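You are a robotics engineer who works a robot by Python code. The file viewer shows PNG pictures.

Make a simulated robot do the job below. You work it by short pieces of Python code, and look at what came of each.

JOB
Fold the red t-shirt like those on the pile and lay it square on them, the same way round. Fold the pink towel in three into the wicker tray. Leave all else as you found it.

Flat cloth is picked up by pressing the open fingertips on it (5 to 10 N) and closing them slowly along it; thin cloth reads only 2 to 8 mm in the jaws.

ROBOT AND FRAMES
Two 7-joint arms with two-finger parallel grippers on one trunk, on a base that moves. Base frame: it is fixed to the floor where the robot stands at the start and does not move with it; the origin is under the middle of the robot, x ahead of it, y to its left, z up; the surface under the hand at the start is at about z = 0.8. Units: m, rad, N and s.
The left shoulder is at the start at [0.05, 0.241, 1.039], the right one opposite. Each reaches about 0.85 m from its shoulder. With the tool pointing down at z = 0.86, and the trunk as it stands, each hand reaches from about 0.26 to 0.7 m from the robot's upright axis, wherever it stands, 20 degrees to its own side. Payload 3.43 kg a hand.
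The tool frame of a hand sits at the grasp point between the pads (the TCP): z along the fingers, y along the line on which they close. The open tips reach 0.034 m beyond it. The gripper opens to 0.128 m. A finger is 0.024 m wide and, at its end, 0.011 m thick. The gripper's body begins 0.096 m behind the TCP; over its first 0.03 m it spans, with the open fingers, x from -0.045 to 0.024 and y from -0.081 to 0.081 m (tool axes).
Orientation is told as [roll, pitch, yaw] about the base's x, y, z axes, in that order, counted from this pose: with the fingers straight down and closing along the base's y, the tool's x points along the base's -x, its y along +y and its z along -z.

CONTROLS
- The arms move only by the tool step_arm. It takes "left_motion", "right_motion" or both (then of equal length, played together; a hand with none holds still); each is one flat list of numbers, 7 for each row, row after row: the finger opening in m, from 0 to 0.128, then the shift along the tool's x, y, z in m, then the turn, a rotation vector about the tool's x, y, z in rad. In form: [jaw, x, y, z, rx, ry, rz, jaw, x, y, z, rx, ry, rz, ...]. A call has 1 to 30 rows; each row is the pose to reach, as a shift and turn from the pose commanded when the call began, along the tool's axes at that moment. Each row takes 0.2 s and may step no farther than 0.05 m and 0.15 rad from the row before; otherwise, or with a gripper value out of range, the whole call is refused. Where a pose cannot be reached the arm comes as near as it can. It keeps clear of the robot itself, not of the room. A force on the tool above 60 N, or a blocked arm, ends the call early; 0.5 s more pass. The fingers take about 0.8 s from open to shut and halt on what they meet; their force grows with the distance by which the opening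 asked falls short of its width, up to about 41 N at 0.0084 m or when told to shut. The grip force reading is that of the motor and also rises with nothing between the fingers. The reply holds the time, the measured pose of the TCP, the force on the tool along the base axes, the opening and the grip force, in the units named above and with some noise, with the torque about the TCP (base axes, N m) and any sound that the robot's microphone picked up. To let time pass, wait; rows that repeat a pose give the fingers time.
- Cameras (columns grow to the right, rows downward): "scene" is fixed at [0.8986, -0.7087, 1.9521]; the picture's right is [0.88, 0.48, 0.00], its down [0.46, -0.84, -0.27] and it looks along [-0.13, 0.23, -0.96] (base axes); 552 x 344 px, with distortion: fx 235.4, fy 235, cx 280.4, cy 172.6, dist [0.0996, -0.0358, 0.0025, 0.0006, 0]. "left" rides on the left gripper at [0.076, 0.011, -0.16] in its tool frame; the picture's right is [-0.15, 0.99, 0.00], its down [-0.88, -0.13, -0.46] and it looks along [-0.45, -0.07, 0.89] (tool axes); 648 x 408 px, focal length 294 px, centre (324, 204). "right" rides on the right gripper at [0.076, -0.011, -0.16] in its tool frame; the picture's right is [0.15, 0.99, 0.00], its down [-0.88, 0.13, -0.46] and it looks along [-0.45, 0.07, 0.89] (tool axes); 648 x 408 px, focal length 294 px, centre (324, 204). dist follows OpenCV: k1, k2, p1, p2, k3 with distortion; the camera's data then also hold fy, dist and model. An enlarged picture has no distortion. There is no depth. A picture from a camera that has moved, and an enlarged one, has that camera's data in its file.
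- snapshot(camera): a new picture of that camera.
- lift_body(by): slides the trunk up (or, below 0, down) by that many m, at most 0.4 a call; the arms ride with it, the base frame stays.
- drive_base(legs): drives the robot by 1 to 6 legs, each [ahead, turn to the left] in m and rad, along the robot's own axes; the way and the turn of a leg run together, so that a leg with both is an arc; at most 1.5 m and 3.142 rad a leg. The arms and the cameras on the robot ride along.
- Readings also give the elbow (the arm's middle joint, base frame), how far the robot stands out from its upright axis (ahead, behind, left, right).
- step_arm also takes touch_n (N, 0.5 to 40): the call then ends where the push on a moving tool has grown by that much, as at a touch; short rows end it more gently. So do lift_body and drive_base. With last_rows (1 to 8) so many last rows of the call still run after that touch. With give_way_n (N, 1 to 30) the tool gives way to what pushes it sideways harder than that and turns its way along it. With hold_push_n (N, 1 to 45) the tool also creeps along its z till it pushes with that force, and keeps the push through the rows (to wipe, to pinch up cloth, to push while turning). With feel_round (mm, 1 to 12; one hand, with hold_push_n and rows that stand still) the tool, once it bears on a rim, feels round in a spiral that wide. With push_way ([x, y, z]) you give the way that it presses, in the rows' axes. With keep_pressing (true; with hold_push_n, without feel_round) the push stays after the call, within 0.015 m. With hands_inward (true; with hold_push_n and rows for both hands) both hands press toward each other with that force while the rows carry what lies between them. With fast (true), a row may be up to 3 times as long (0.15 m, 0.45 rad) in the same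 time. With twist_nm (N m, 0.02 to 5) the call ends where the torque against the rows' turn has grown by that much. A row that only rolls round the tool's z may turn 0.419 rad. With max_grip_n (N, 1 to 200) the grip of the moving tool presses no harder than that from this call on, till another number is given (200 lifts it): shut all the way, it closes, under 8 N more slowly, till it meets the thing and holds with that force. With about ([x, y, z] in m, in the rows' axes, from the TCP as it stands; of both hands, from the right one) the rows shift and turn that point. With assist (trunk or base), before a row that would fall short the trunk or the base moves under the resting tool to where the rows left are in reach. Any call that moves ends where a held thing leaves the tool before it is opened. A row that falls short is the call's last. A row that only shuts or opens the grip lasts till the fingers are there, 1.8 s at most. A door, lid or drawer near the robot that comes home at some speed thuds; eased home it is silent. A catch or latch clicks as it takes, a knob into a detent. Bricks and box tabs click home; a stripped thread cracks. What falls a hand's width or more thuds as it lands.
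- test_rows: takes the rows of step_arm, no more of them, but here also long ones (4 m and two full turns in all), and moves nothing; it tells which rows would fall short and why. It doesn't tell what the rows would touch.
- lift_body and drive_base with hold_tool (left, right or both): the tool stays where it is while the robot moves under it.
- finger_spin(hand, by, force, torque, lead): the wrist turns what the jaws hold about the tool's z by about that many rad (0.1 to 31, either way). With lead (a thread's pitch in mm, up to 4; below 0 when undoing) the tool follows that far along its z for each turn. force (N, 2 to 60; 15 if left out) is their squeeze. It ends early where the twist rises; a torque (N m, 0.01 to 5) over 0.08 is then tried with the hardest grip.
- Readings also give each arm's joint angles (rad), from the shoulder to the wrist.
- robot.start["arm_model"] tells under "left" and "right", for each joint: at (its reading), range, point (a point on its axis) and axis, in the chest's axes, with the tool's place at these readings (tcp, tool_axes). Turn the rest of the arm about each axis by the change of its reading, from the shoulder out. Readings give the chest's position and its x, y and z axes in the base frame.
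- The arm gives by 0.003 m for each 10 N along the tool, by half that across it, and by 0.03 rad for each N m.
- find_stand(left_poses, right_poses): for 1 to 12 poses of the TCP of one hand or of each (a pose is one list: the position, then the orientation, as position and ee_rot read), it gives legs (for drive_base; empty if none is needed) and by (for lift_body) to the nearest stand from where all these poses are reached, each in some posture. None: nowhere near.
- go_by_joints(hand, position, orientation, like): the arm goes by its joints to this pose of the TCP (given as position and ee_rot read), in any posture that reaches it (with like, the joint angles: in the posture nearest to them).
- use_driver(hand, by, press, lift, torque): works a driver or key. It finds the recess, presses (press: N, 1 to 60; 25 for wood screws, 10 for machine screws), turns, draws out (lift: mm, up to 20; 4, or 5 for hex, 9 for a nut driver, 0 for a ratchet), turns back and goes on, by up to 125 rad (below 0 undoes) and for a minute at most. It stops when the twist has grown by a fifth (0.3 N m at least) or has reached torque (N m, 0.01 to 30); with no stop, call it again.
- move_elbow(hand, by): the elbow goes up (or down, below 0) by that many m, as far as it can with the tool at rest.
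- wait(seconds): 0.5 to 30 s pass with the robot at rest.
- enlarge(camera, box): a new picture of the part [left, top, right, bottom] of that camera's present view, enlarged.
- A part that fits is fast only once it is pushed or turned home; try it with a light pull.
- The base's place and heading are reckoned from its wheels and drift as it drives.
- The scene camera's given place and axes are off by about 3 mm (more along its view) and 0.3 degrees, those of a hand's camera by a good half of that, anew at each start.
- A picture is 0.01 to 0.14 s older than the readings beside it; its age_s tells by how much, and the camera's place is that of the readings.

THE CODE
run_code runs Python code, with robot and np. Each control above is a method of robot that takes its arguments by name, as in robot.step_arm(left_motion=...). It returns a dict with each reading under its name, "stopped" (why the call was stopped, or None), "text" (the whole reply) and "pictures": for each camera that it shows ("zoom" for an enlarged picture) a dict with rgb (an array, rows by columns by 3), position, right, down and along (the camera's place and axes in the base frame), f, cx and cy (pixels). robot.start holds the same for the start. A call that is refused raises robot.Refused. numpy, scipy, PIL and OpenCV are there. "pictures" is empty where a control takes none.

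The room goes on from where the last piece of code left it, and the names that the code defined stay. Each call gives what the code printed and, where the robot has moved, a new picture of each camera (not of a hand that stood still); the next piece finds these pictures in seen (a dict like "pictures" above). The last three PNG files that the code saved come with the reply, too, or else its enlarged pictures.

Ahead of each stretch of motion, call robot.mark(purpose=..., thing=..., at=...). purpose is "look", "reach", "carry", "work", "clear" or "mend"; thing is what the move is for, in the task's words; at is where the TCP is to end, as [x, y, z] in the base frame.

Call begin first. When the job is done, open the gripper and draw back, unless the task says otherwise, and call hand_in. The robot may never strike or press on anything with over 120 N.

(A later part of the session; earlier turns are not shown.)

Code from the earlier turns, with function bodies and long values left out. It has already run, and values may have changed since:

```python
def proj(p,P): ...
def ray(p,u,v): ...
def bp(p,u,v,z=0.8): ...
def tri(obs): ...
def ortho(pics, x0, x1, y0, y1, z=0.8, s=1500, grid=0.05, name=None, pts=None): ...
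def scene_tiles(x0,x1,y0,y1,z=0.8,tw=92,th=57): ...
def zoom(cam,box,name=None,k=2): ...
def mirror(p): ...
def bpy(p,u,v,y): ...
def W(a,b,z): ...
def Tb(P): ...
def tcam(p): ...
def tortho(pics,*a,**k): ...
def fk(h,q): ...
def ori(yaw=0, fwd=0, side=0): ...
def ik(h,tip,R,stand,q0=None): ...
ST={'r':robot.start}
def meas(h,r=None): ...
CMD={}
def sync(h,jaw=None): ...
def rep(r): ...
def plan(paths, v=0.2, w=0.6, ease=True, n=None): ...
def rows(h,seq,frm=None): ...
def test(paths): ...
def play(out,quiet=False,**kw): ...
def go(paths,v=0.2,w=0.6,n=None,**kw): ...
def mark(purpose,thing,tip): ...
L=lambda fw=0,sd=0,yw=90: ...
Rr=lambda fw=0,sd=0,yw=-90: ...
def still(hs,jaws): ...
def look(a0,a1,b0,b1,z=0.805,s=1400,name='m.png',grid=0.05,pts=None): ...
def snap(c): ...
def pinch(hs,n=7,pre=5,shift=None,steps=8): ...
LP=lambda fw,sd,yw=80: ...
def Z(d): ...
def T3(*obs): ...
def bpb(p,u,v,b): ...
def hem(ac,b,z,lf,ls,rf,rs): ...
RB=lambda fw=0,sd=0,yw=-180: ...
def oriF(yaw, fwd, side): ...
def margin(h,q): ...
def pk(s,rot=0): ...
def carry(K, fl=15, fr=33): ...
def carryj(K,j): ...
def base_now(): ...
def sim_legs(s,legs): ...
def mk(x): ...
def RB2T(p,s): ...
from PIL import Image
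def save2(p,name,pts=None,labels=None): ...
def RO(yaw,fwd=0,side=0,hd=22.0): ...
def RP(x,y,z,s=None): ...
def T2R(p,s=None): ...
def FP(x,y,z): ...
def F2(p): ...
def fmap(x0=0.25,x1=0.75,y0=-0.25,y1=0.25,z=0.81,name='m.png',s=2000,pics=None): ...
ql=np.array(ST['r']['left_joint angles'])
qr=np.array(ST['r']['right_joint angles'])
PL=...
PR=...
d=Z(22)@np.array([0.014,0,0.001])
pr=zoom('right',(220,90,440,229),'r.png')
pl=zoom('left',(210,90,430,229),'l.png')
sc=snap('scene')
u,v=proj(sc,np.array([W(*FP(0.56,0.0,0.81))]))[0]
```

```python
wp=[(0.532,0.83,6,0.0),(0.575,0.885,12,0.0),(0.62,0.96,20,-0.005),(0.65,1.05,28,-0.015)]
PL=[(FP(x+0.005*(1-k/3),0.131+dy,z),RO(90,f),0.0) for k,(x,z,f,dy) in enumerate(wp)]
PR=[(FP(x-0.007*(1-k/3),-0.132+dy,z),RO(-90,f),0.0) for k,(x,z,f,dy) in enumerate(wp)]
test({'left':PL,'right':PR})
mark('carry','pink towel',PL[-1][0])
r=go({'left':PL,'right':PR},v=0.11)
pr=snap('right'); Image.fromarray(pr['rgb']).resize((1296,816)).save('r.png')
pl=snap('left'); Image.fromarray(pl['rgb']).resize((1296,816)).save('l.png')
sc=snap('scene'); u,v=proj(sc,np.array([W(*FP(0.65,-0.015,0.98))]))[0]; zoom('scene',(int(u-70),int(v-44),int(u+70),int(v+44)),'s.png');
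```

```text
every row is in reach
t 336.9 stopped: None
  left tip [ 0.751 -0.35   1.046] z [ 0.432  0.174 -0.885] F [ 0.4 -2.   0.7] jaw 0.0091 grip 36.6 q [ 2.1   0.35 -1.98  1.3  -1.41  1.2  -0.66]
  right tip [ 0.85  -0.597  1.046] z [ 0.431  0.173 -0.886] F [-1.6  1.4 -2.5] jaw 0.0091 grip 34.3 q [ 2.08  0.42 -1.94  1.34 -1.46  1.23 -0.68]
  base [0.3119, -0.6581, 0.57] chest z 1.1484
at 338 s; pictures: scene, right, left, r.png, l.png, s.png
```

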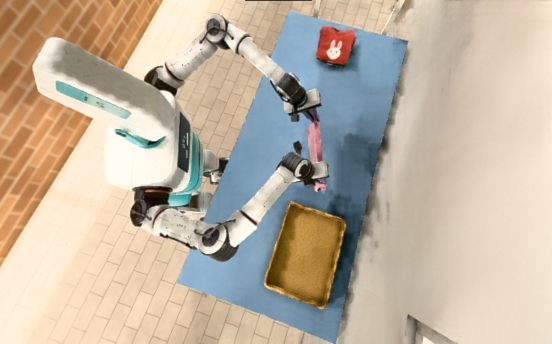

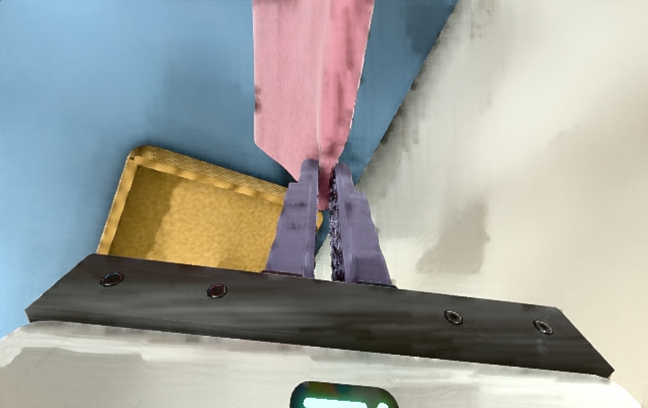

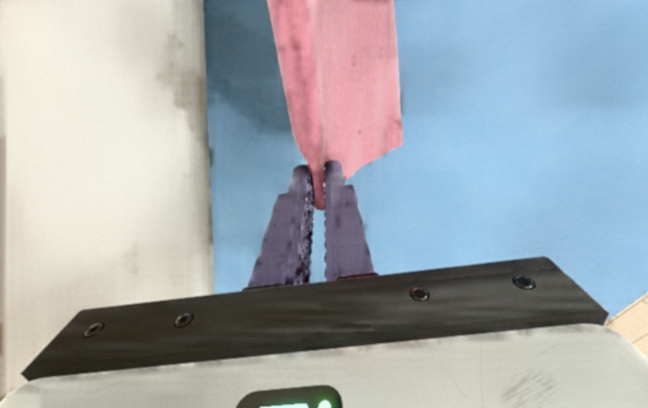

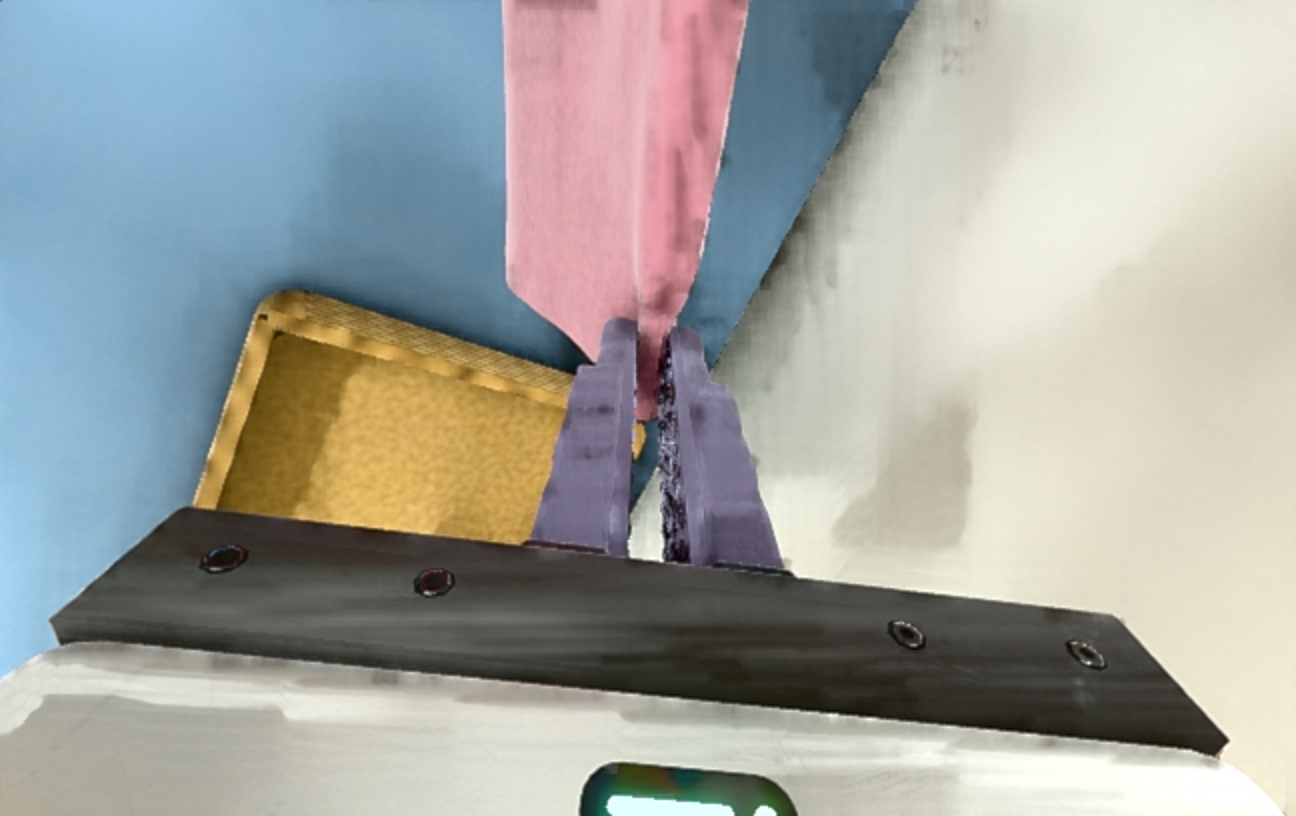

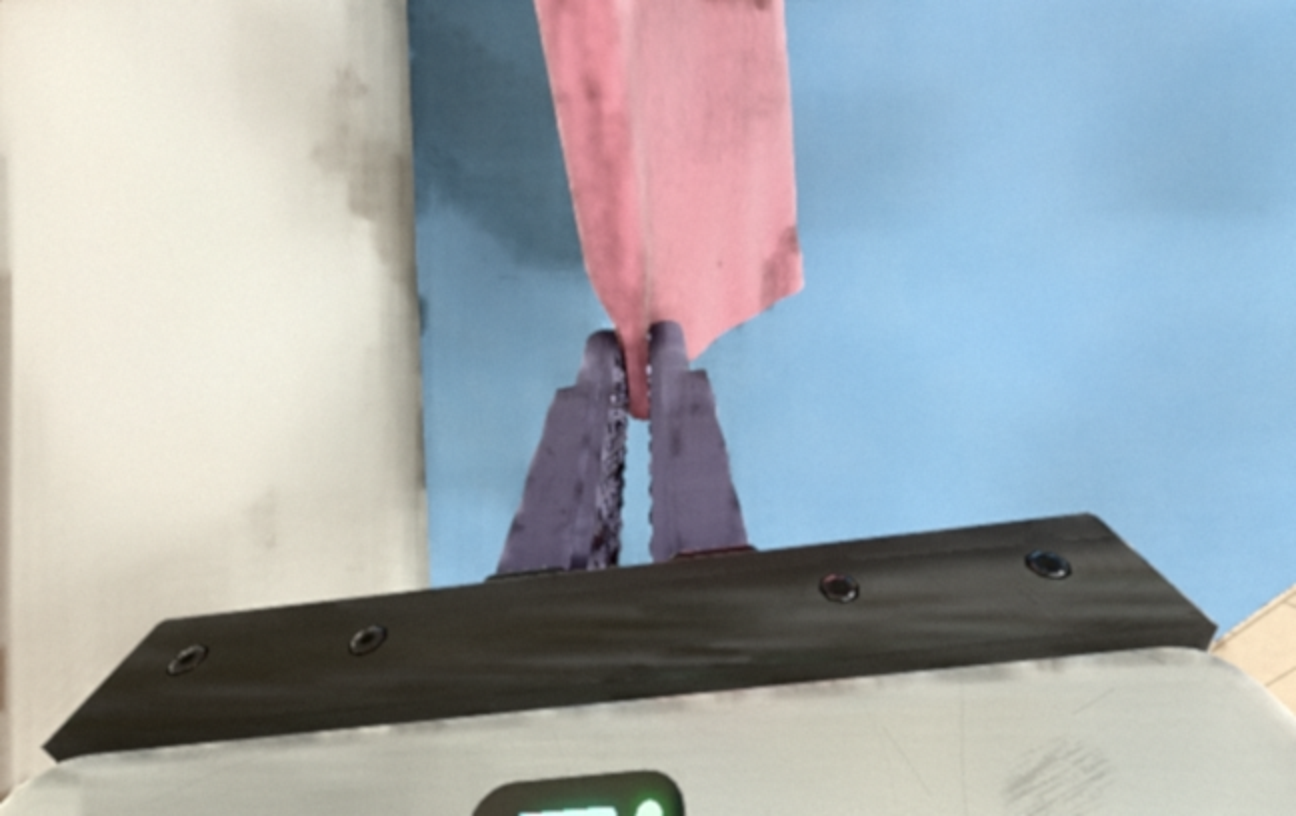

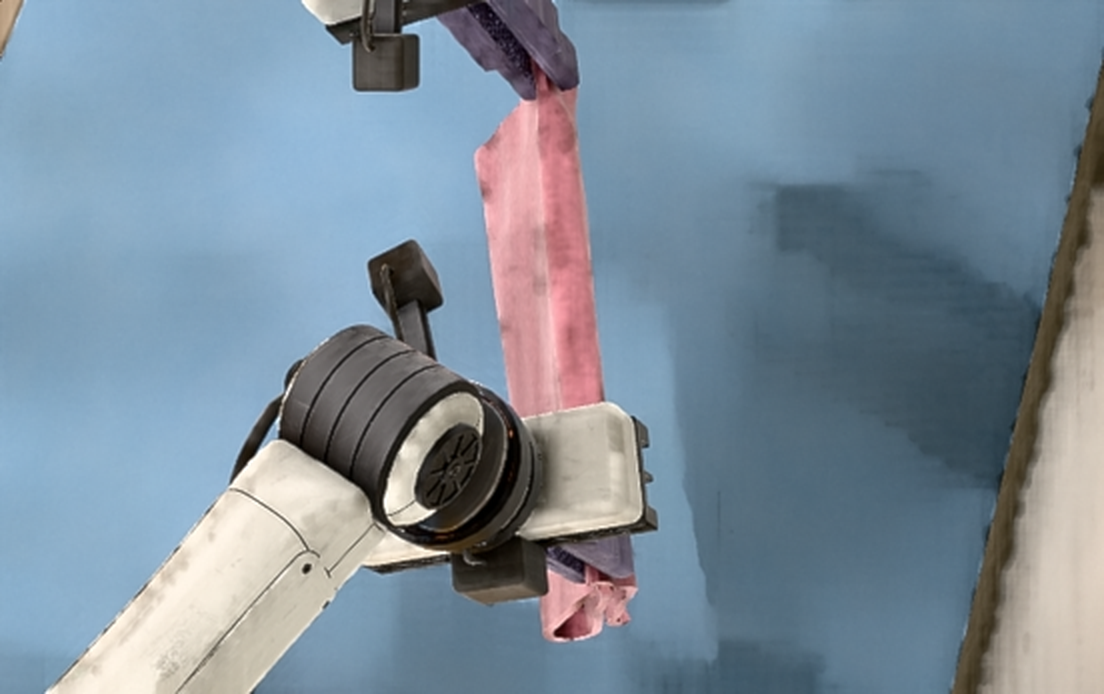

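```python
sc=snap('scene'); u,v=proj(sc,np.array([W(*FP(0.65,-0.16,0.97))]))[0]; ps=zoom('scene',(int(u-20),int(v-13),int(u+20),int(v+13)),'s.png')
u,v=proj(sc,np.array([W(*FP(0.65,0.12,0.97))]))[0]; ps2=zoom('scene',(int(u-30),int(v-19),int(u+30),int(v+19)),'s2.png')
pl=snap('left'); Image.fromarray(pl['rgb']).resize((1296,816)).save('l.png')
```

```text
at 338 s; pictures: s.png, s2.png, l.png
```

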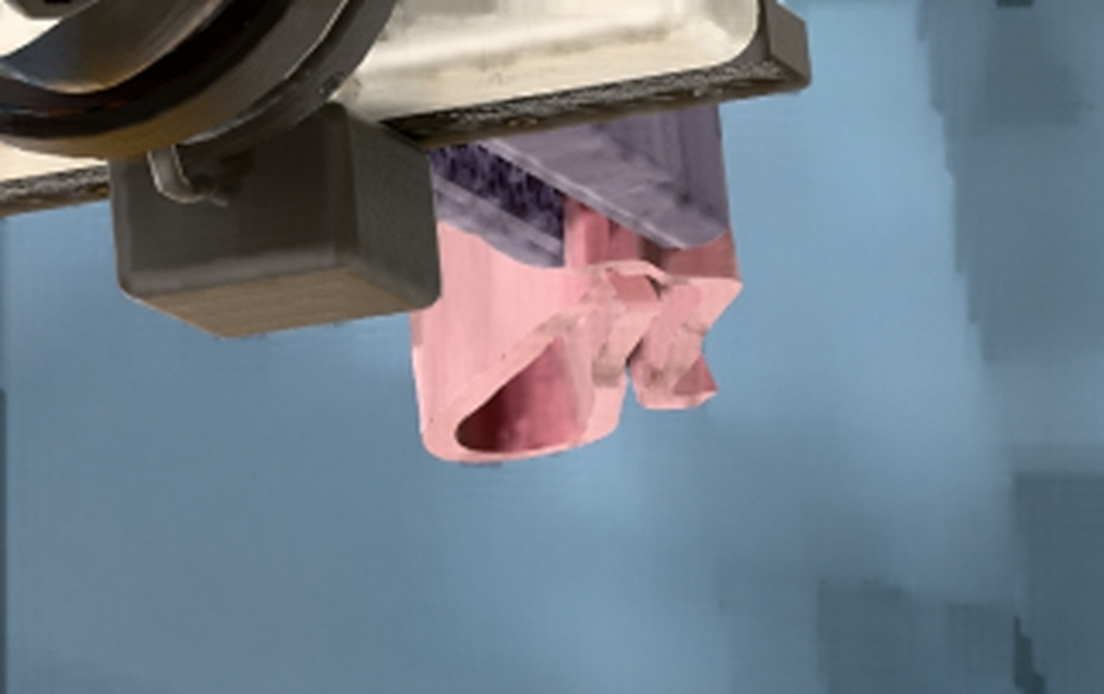

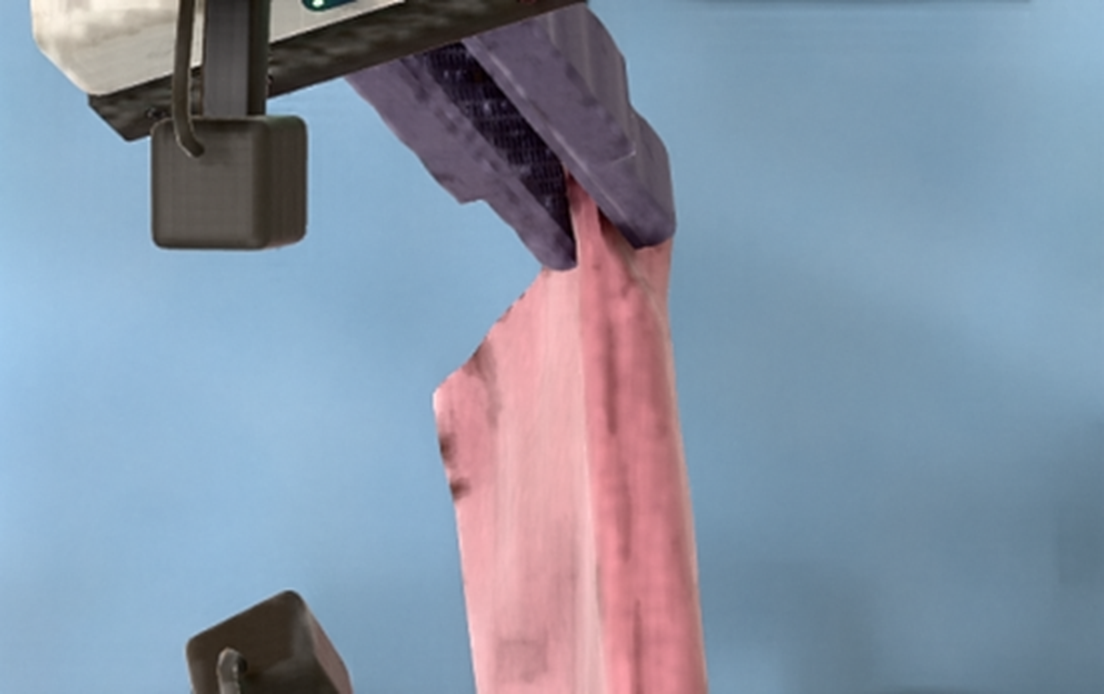

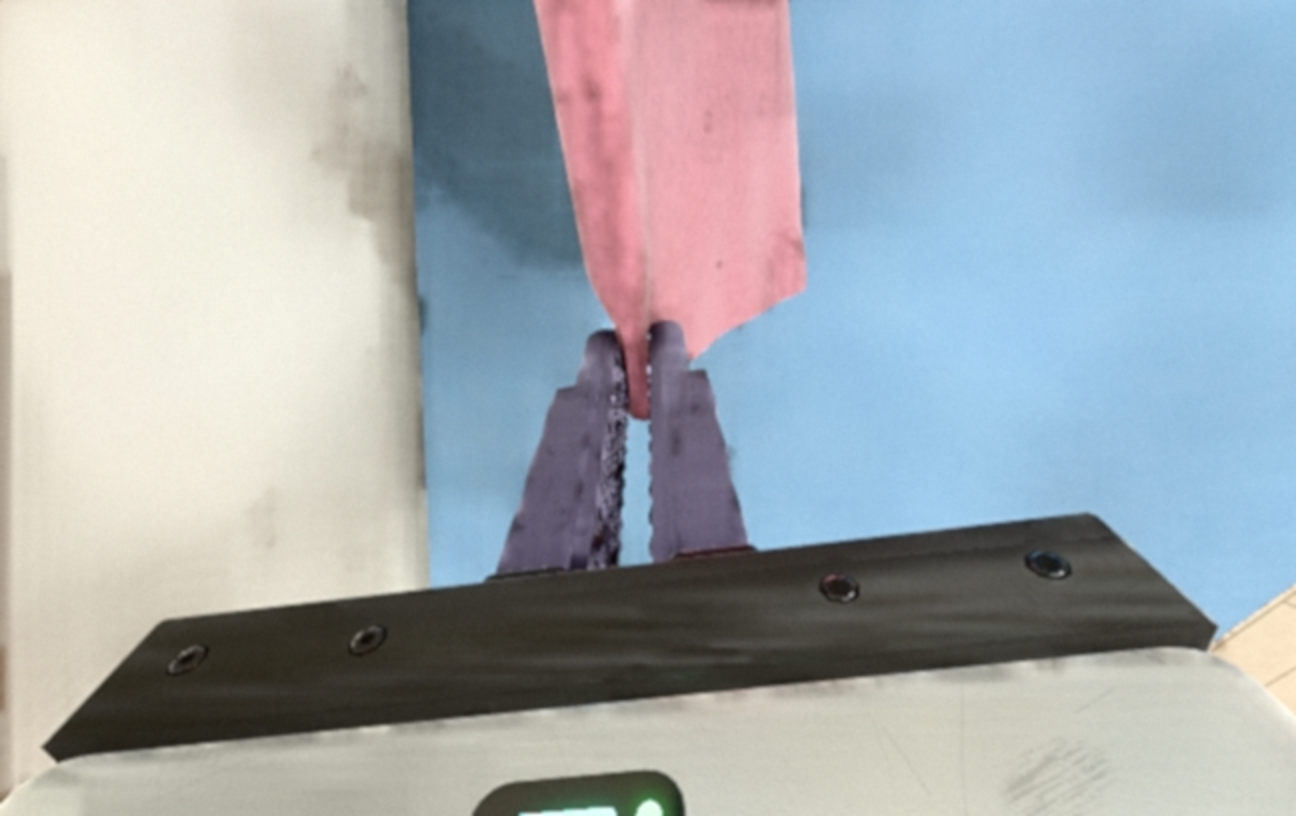

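```python
X,e=T3((pl,806,290),(ps2,435,398)); print(X,F2(X),e)
print('right end', [F2(Tb(bp(ps,u/2,v/2,0.895))).round(3) for u,v in ((425,450),(620,420),(640,405),(715,395))])
assert X[2]>0.875
s=base_now(); turn=np.radians(-8-s[2]); S2=sim_legs(s,[(0,turn)])
mark('carry','pink towel',RB2T(T2R(CMD['left'][0]),S2))
r=robot.drive_base(legs=[[0.0,float(turn)]]); rep(r); sync('left',0.0); sync('right',0.0); print(base_now())
pr=snap('right'); Image.fromarray(pr['rgb']).resize((1296,816)).save('r.png')
pl=snap('left'); Image.fromarray(pl['rgb']).resize((1296,816)).save('l.png')
pics=look(0.6,1.1,-1.15,-0.55,z=0.86,name='m.png')
```

```text
[ 0.719 -0.353  0.942] [0.622 0.126 0.942] [array([ 2.1, -1.6]), array([ 3.2, -3.4])]
right end [array([ 0.64 , -0.158,  0.895]), array([ 0.674, -0.155,  0.895]), array([ 0.677, -0.153,  0.895]), array([ 0.69 , -0.152,  0.895])]
t 340.3 stopped: None
  left tip [ 0.855 -0.682  1.046] z [ 0.463 -0.068 -0.884] F [-2.3 -1.2 -0.7] jaw 0.0087 grip 34.5 q [ 2.1   0.35 -1.99  1.31 -1.42  1.2  -0.66]
  right tip [ 0.816 -0.945  1.045] z [ 0.459 -0.074 -0.886] F [-0.2  1.7 -0.5] jaw 0.0091 grip 35.6 q [ 2.08  0.42 -1.95  1.34 -1.46  1.23 -0.66]
  base [0.3185, -0.6616, 0.034] chest z 1.1484
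(np.float64(0.19630703694276727), np.float64(-0.7075453040242377), np.float64(-8.251943496555201))
at 341 s; pictures: scene, right, left, r.png, l.png, m.png
```

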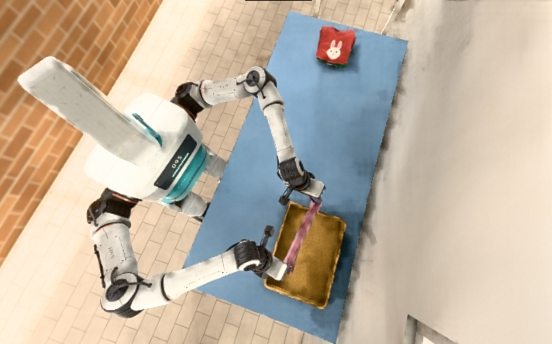

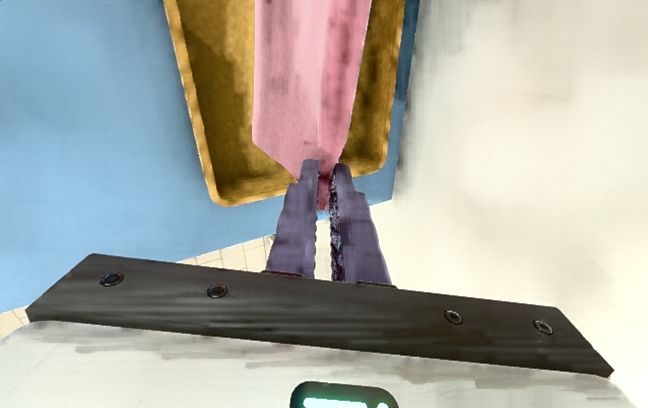

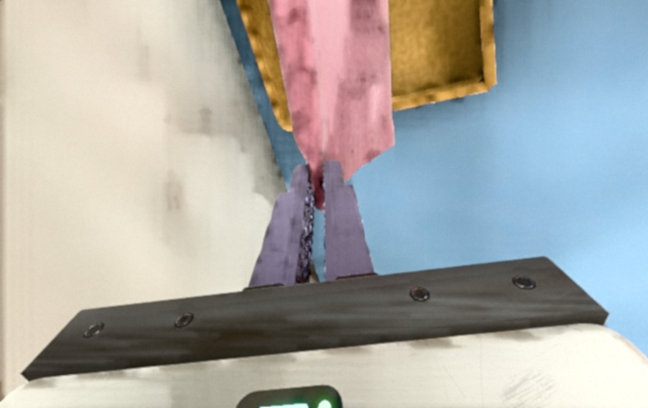

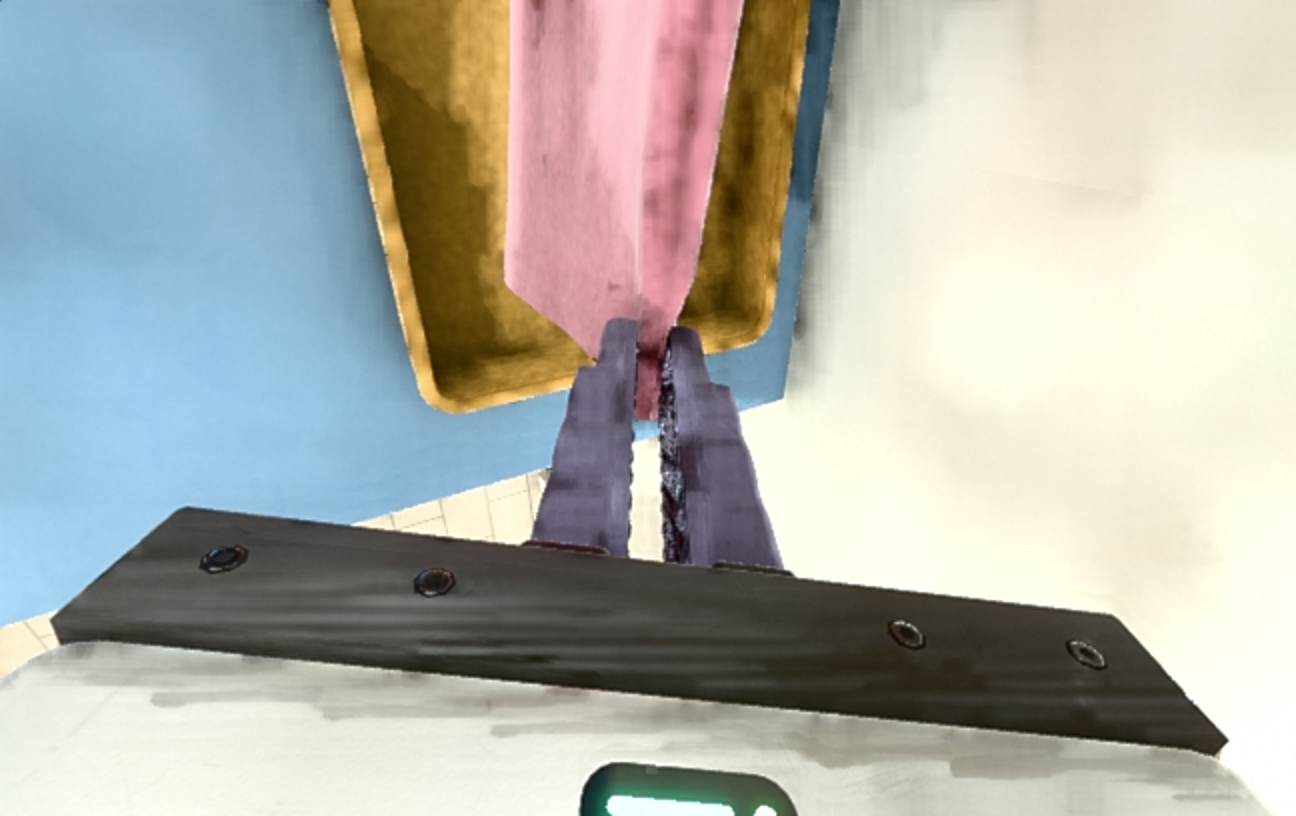

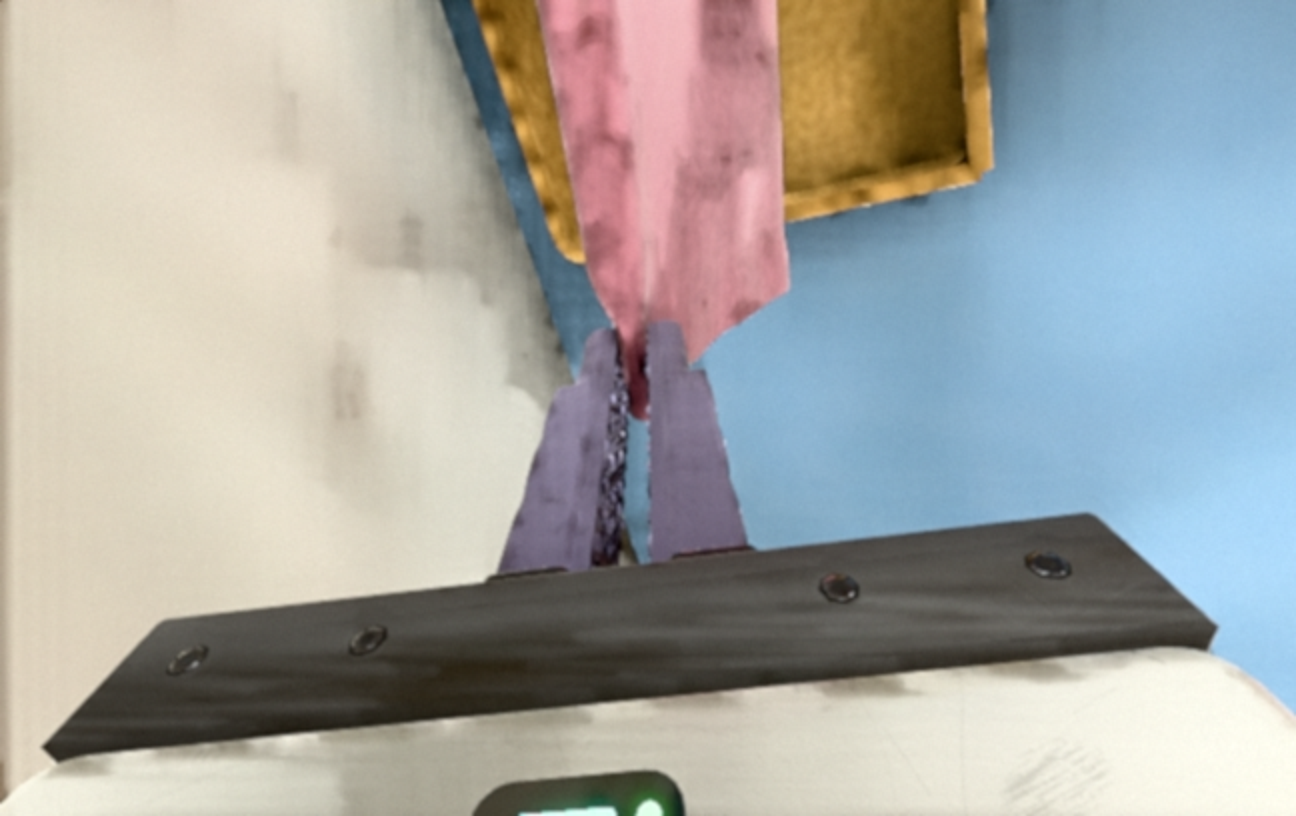

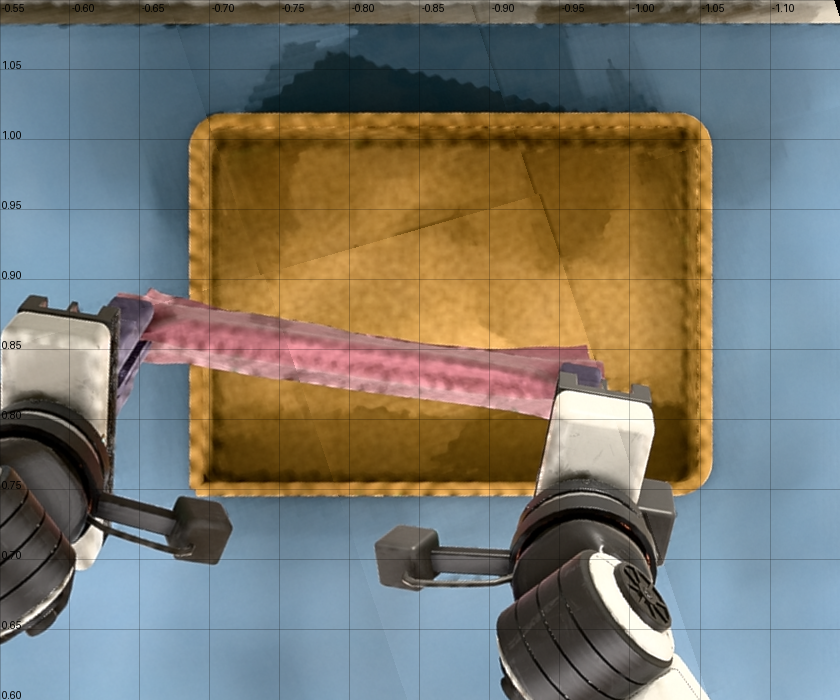

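```python
for q in [(993,165),(988,20),(975,183),(790,221),(965,162),(961,30),(560,250),(475,10)]: print('L',q,Tb(bp(pl,q[0]/2,q[1]/2,0.86)).round(3))
for q in [(420,385),(330,10),(460,413),(570,392),(750,345),(775,310),(806,10),(436,380),(352,10)]: print('R',q,Tb(bp(pr,q[0]/2,q[1]/2,0.86)).round(3))
BC=-0.872
wp=[(0.93,1.035,38),(0.965,0.995,44),(0.966,0.952,43),(0.937,0.926,38),(0.898,0.889,30),(0.862,0.853,21),(0.838,0.833,15)]
PL=[((a,BC+0.1315,z),ori(90,f),0.0) for a,z,f in wp]; PR=[((a,BC-0.1315,z),ori(-90,f),0.0) for a,z,f in wp]
PL[0]=((0.935,BC+0.1315+0.012,1.035),ori(88,38),0.0); PR[0]=((0.925,BC-0.1315+0.012,1.035),ori(-92,38),0.0)
test({'left':PL,'right':PR})
```

```text
L (993, 165) [ 0.754 -0.693  0.86 ]
L (988, 20) [ 0.753 -0.756  0.86 ]
L (975, 183) [ 0.762 -0.686  0.86 ]
L (790, 221) [ 0.857 -0.687  0.86 ]
L (965, 162) [ 0.766 -0.697  0.86 ]
L (961, 30) [ 0.764 -0.755  0.86 ]
L (560, 250) [ 1.029 -0.7    0.86 ]
L (475, 10) [ 1.033 -0.856  0.86 ]
R (420, 385) [ 0.752 -1.034  0.86 ]
R (330, 10) [ 0.749 -0.84   0.86 ]
R (460, 413) [ 0.773 -1.061  0.86 ]
R (570, 392) [ 0.85  -1.065  0.86 ]
R (750, 345) [ 1.008 -1.06   0.86 ]
R (775, 310) [ 1.029 -1.034  0.86 ]
R (806, 10) [ 1.023 -0.832  0.86 ]
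R (436, 380) [ 0.762 -1.033  0.86 ]
R (352, 10) [ 0.759 -0.84   0.86 ]
every row is in reach
at 341 s; pictures: scene
```

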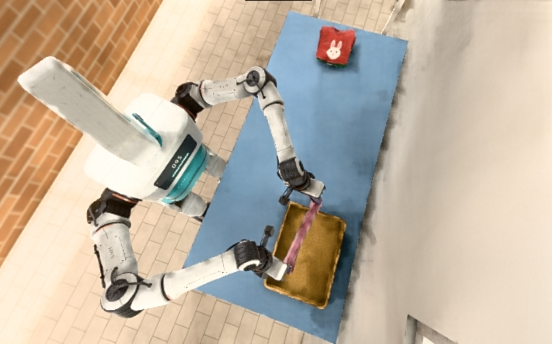

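```python
BC=-0.874
PL=[((0.935,BC+0.1315+0.012,1.035),ori(88,38),0.0),((0.966,BC+0.1315,1.0),ori(90,43),0.0),((0.972,BC+0.1315,0.968),ori(90,44),0.0)]
PR=[((0.925,BC-0.1315+0.012,1.035),ori(-92,38),0.0),((0.966,BC-0.1315,1.0),ori(-90,43),0.0),((0.972,BC-0.1315,0.968),ori(-90,44),0.0)]
test({'left':PL,'right':PR})
mark('carry','pink towel',(0.843,BC+0.1315,0.833))
r=go({'left':PL,'right':PR},v=0.11)
pr=snap('right'); Image.fromarray(pr['rgb']).resize((1296,816)).save('r.png')
pl=snap('left'); Image.fromarray(pl['rgb']).resize((1296,816)).save('l.png')
pics=look(0.6,1.1,-1.15,-0.55,z=0.83,name='m.png')
```

```text
every row is in reach
t 343.3 stopped: None
  left tip [ 0.972 -0.742  0.967] z [ 0.692  0.    -0.722] F [-0.2 -0.9  1.3] jaw 0.0087 grip 34.7 q [ 1.82  0.01 -2.12  0.84 -1.71  0.92 -0.42]
  right tip [ 0.972 -1.006  0.968] z [ 0.692 -0.003 -0.722] F [ 0.1  0.5 -0.6] jaw 0.0087 grip 34.4 q [ 1.71  0.31 -1.89  0.78 -1.57  0.76 -1.14]
  base [0.3185, -0.6616, 0.034] chest z 1.1484
at 345 s; pictures: scene, right, left, r.png, l.png, m.png
```

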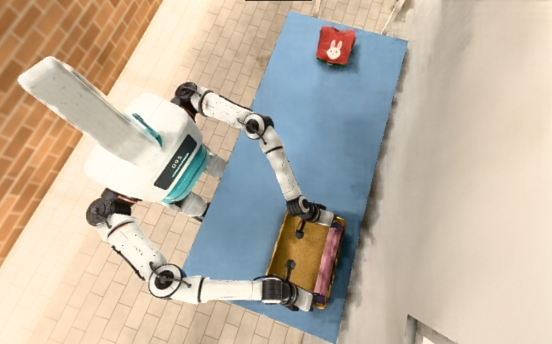

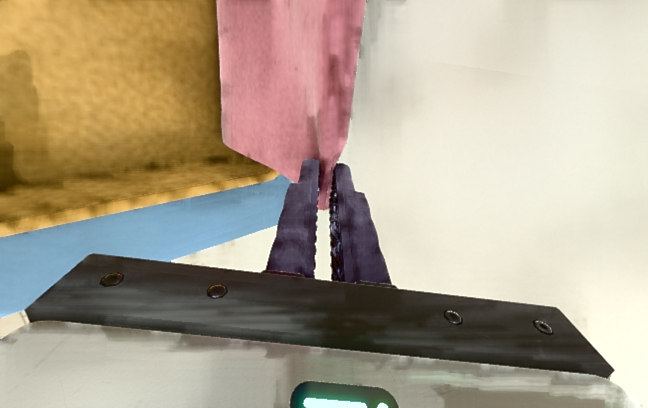

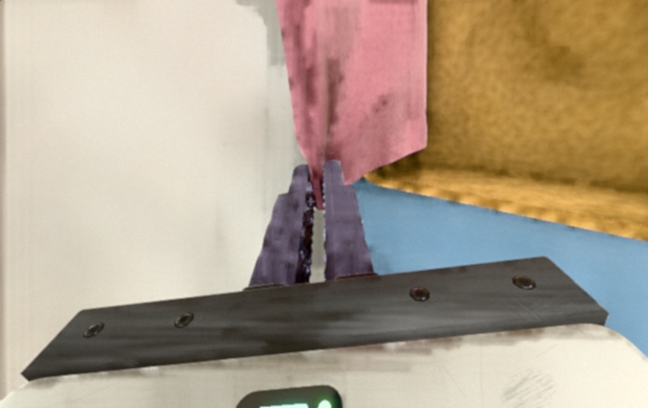

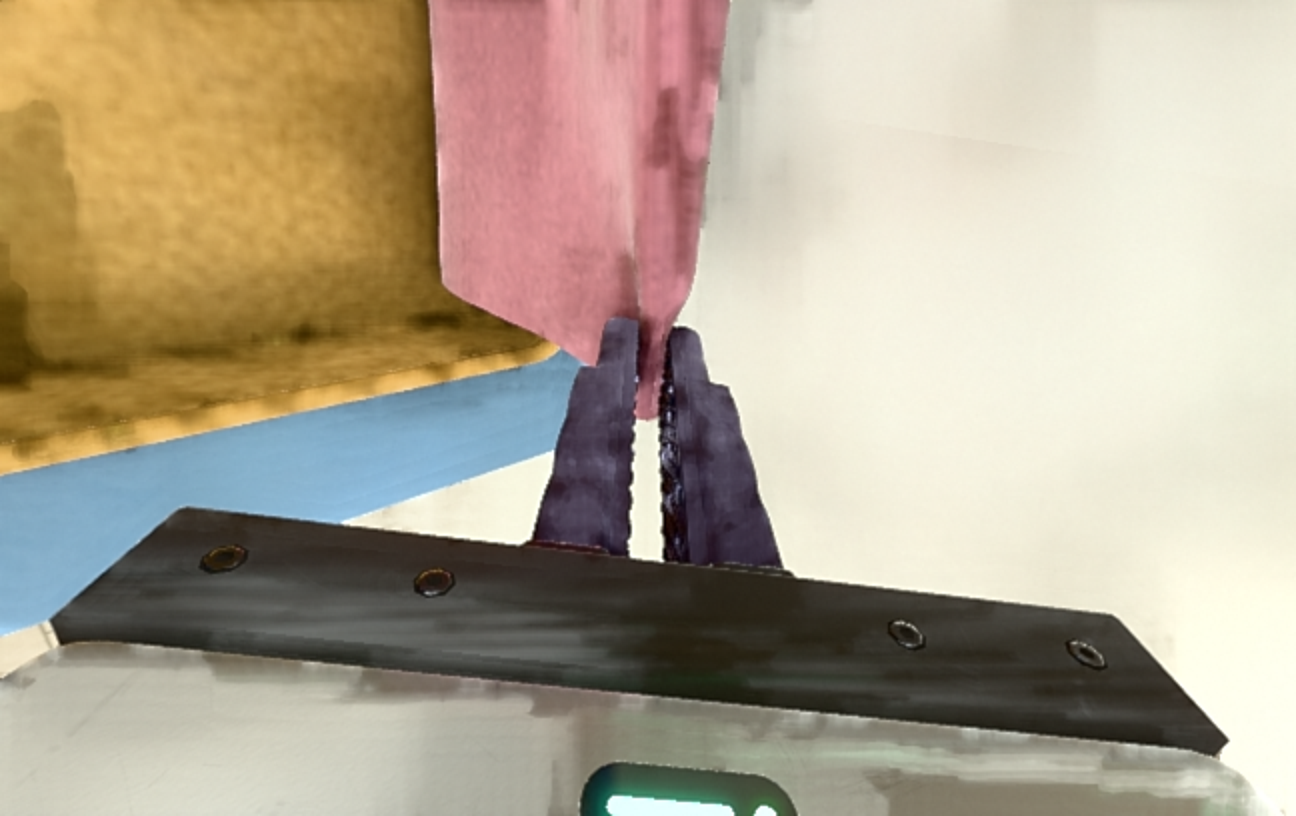

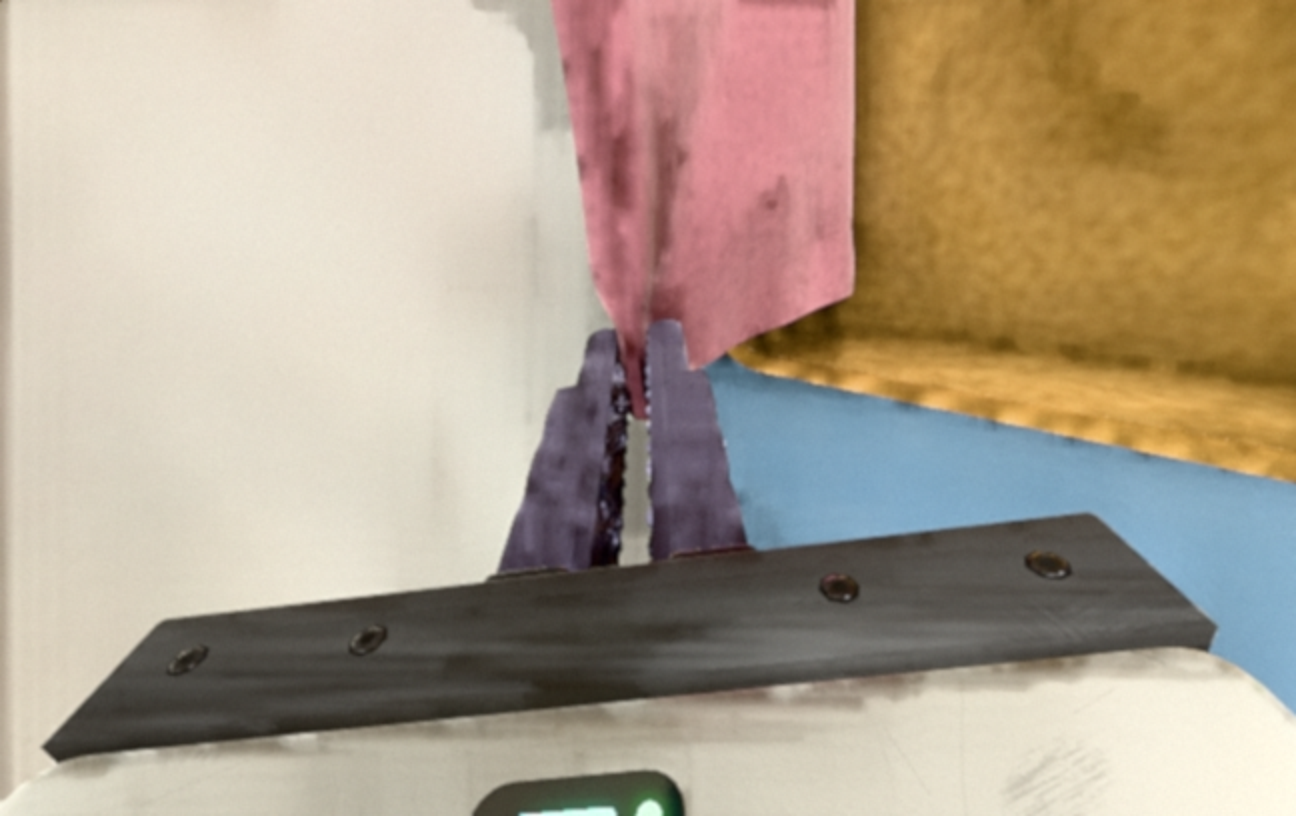

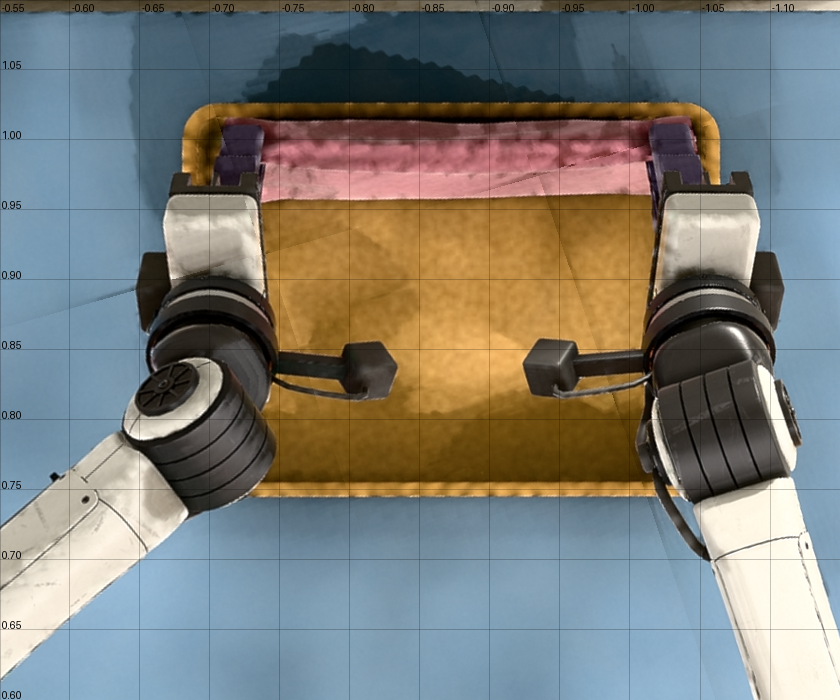

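```python
print(bpb(pl,853,290,-0.724), bpb(pr,443,285,-1.024))
wp=[(0.968,0.950,43),(0.940,0.925,38),(0.901,0.889,30),(0.866,0.854,21),(0.843,0.834,15)]
PL=[((a,BC+0.1315,z),ori(90,f),0.0) for a,z,f in wp]; PR=[((a,BC-0.1315,z),ori(-90,f),0.0) for a,z,f in wp]
test({'left':PL,'right':PR})
mark('carry','pink towel',PL[-1][0])
r=go({'left':PL,'right':PR},v=0.08)
pr=snap('right'); Image.fromarray(pr['rgb']).resize((1296,816)).save('r.png')
pl=snap('left'); Image.fromarray(pl['rgb']).resize((1296,816)).save('l.png')
pics=look(0.7,1.1,-1.12,-0.62,z=0.825,name='m.png',s=2000)
```

```text
[ 0.964 -0.724  0.833] [ 0.967 -1.024  0.827]
every row is in reach
t 347.6 stopped: None
  left tip [ 0.843 -0.743  0.834] z [ 0.26  -0.002 -0.966] F [-0.6  0.   1. ] jaw 0.0087 grip 35.7 q [ 1.68  0.05 -2.04  0.91 -1.42  1.13 -0.56]
  right tip [ 0.843 -1.006  0.833] z [ 0.257 -0.    -0.966] F [0.6 0.2 0.4] jaw 0.0091 grip 35.7 q [ 1.63  0.35 -1.95  0.87 -1.39  1.09 -1.2 ]
  base [0.3185, -0.6615, 0.034] chest z 1.1497
at 348 s; pictures: scene, right, left, r.png, l.png, m.png
```

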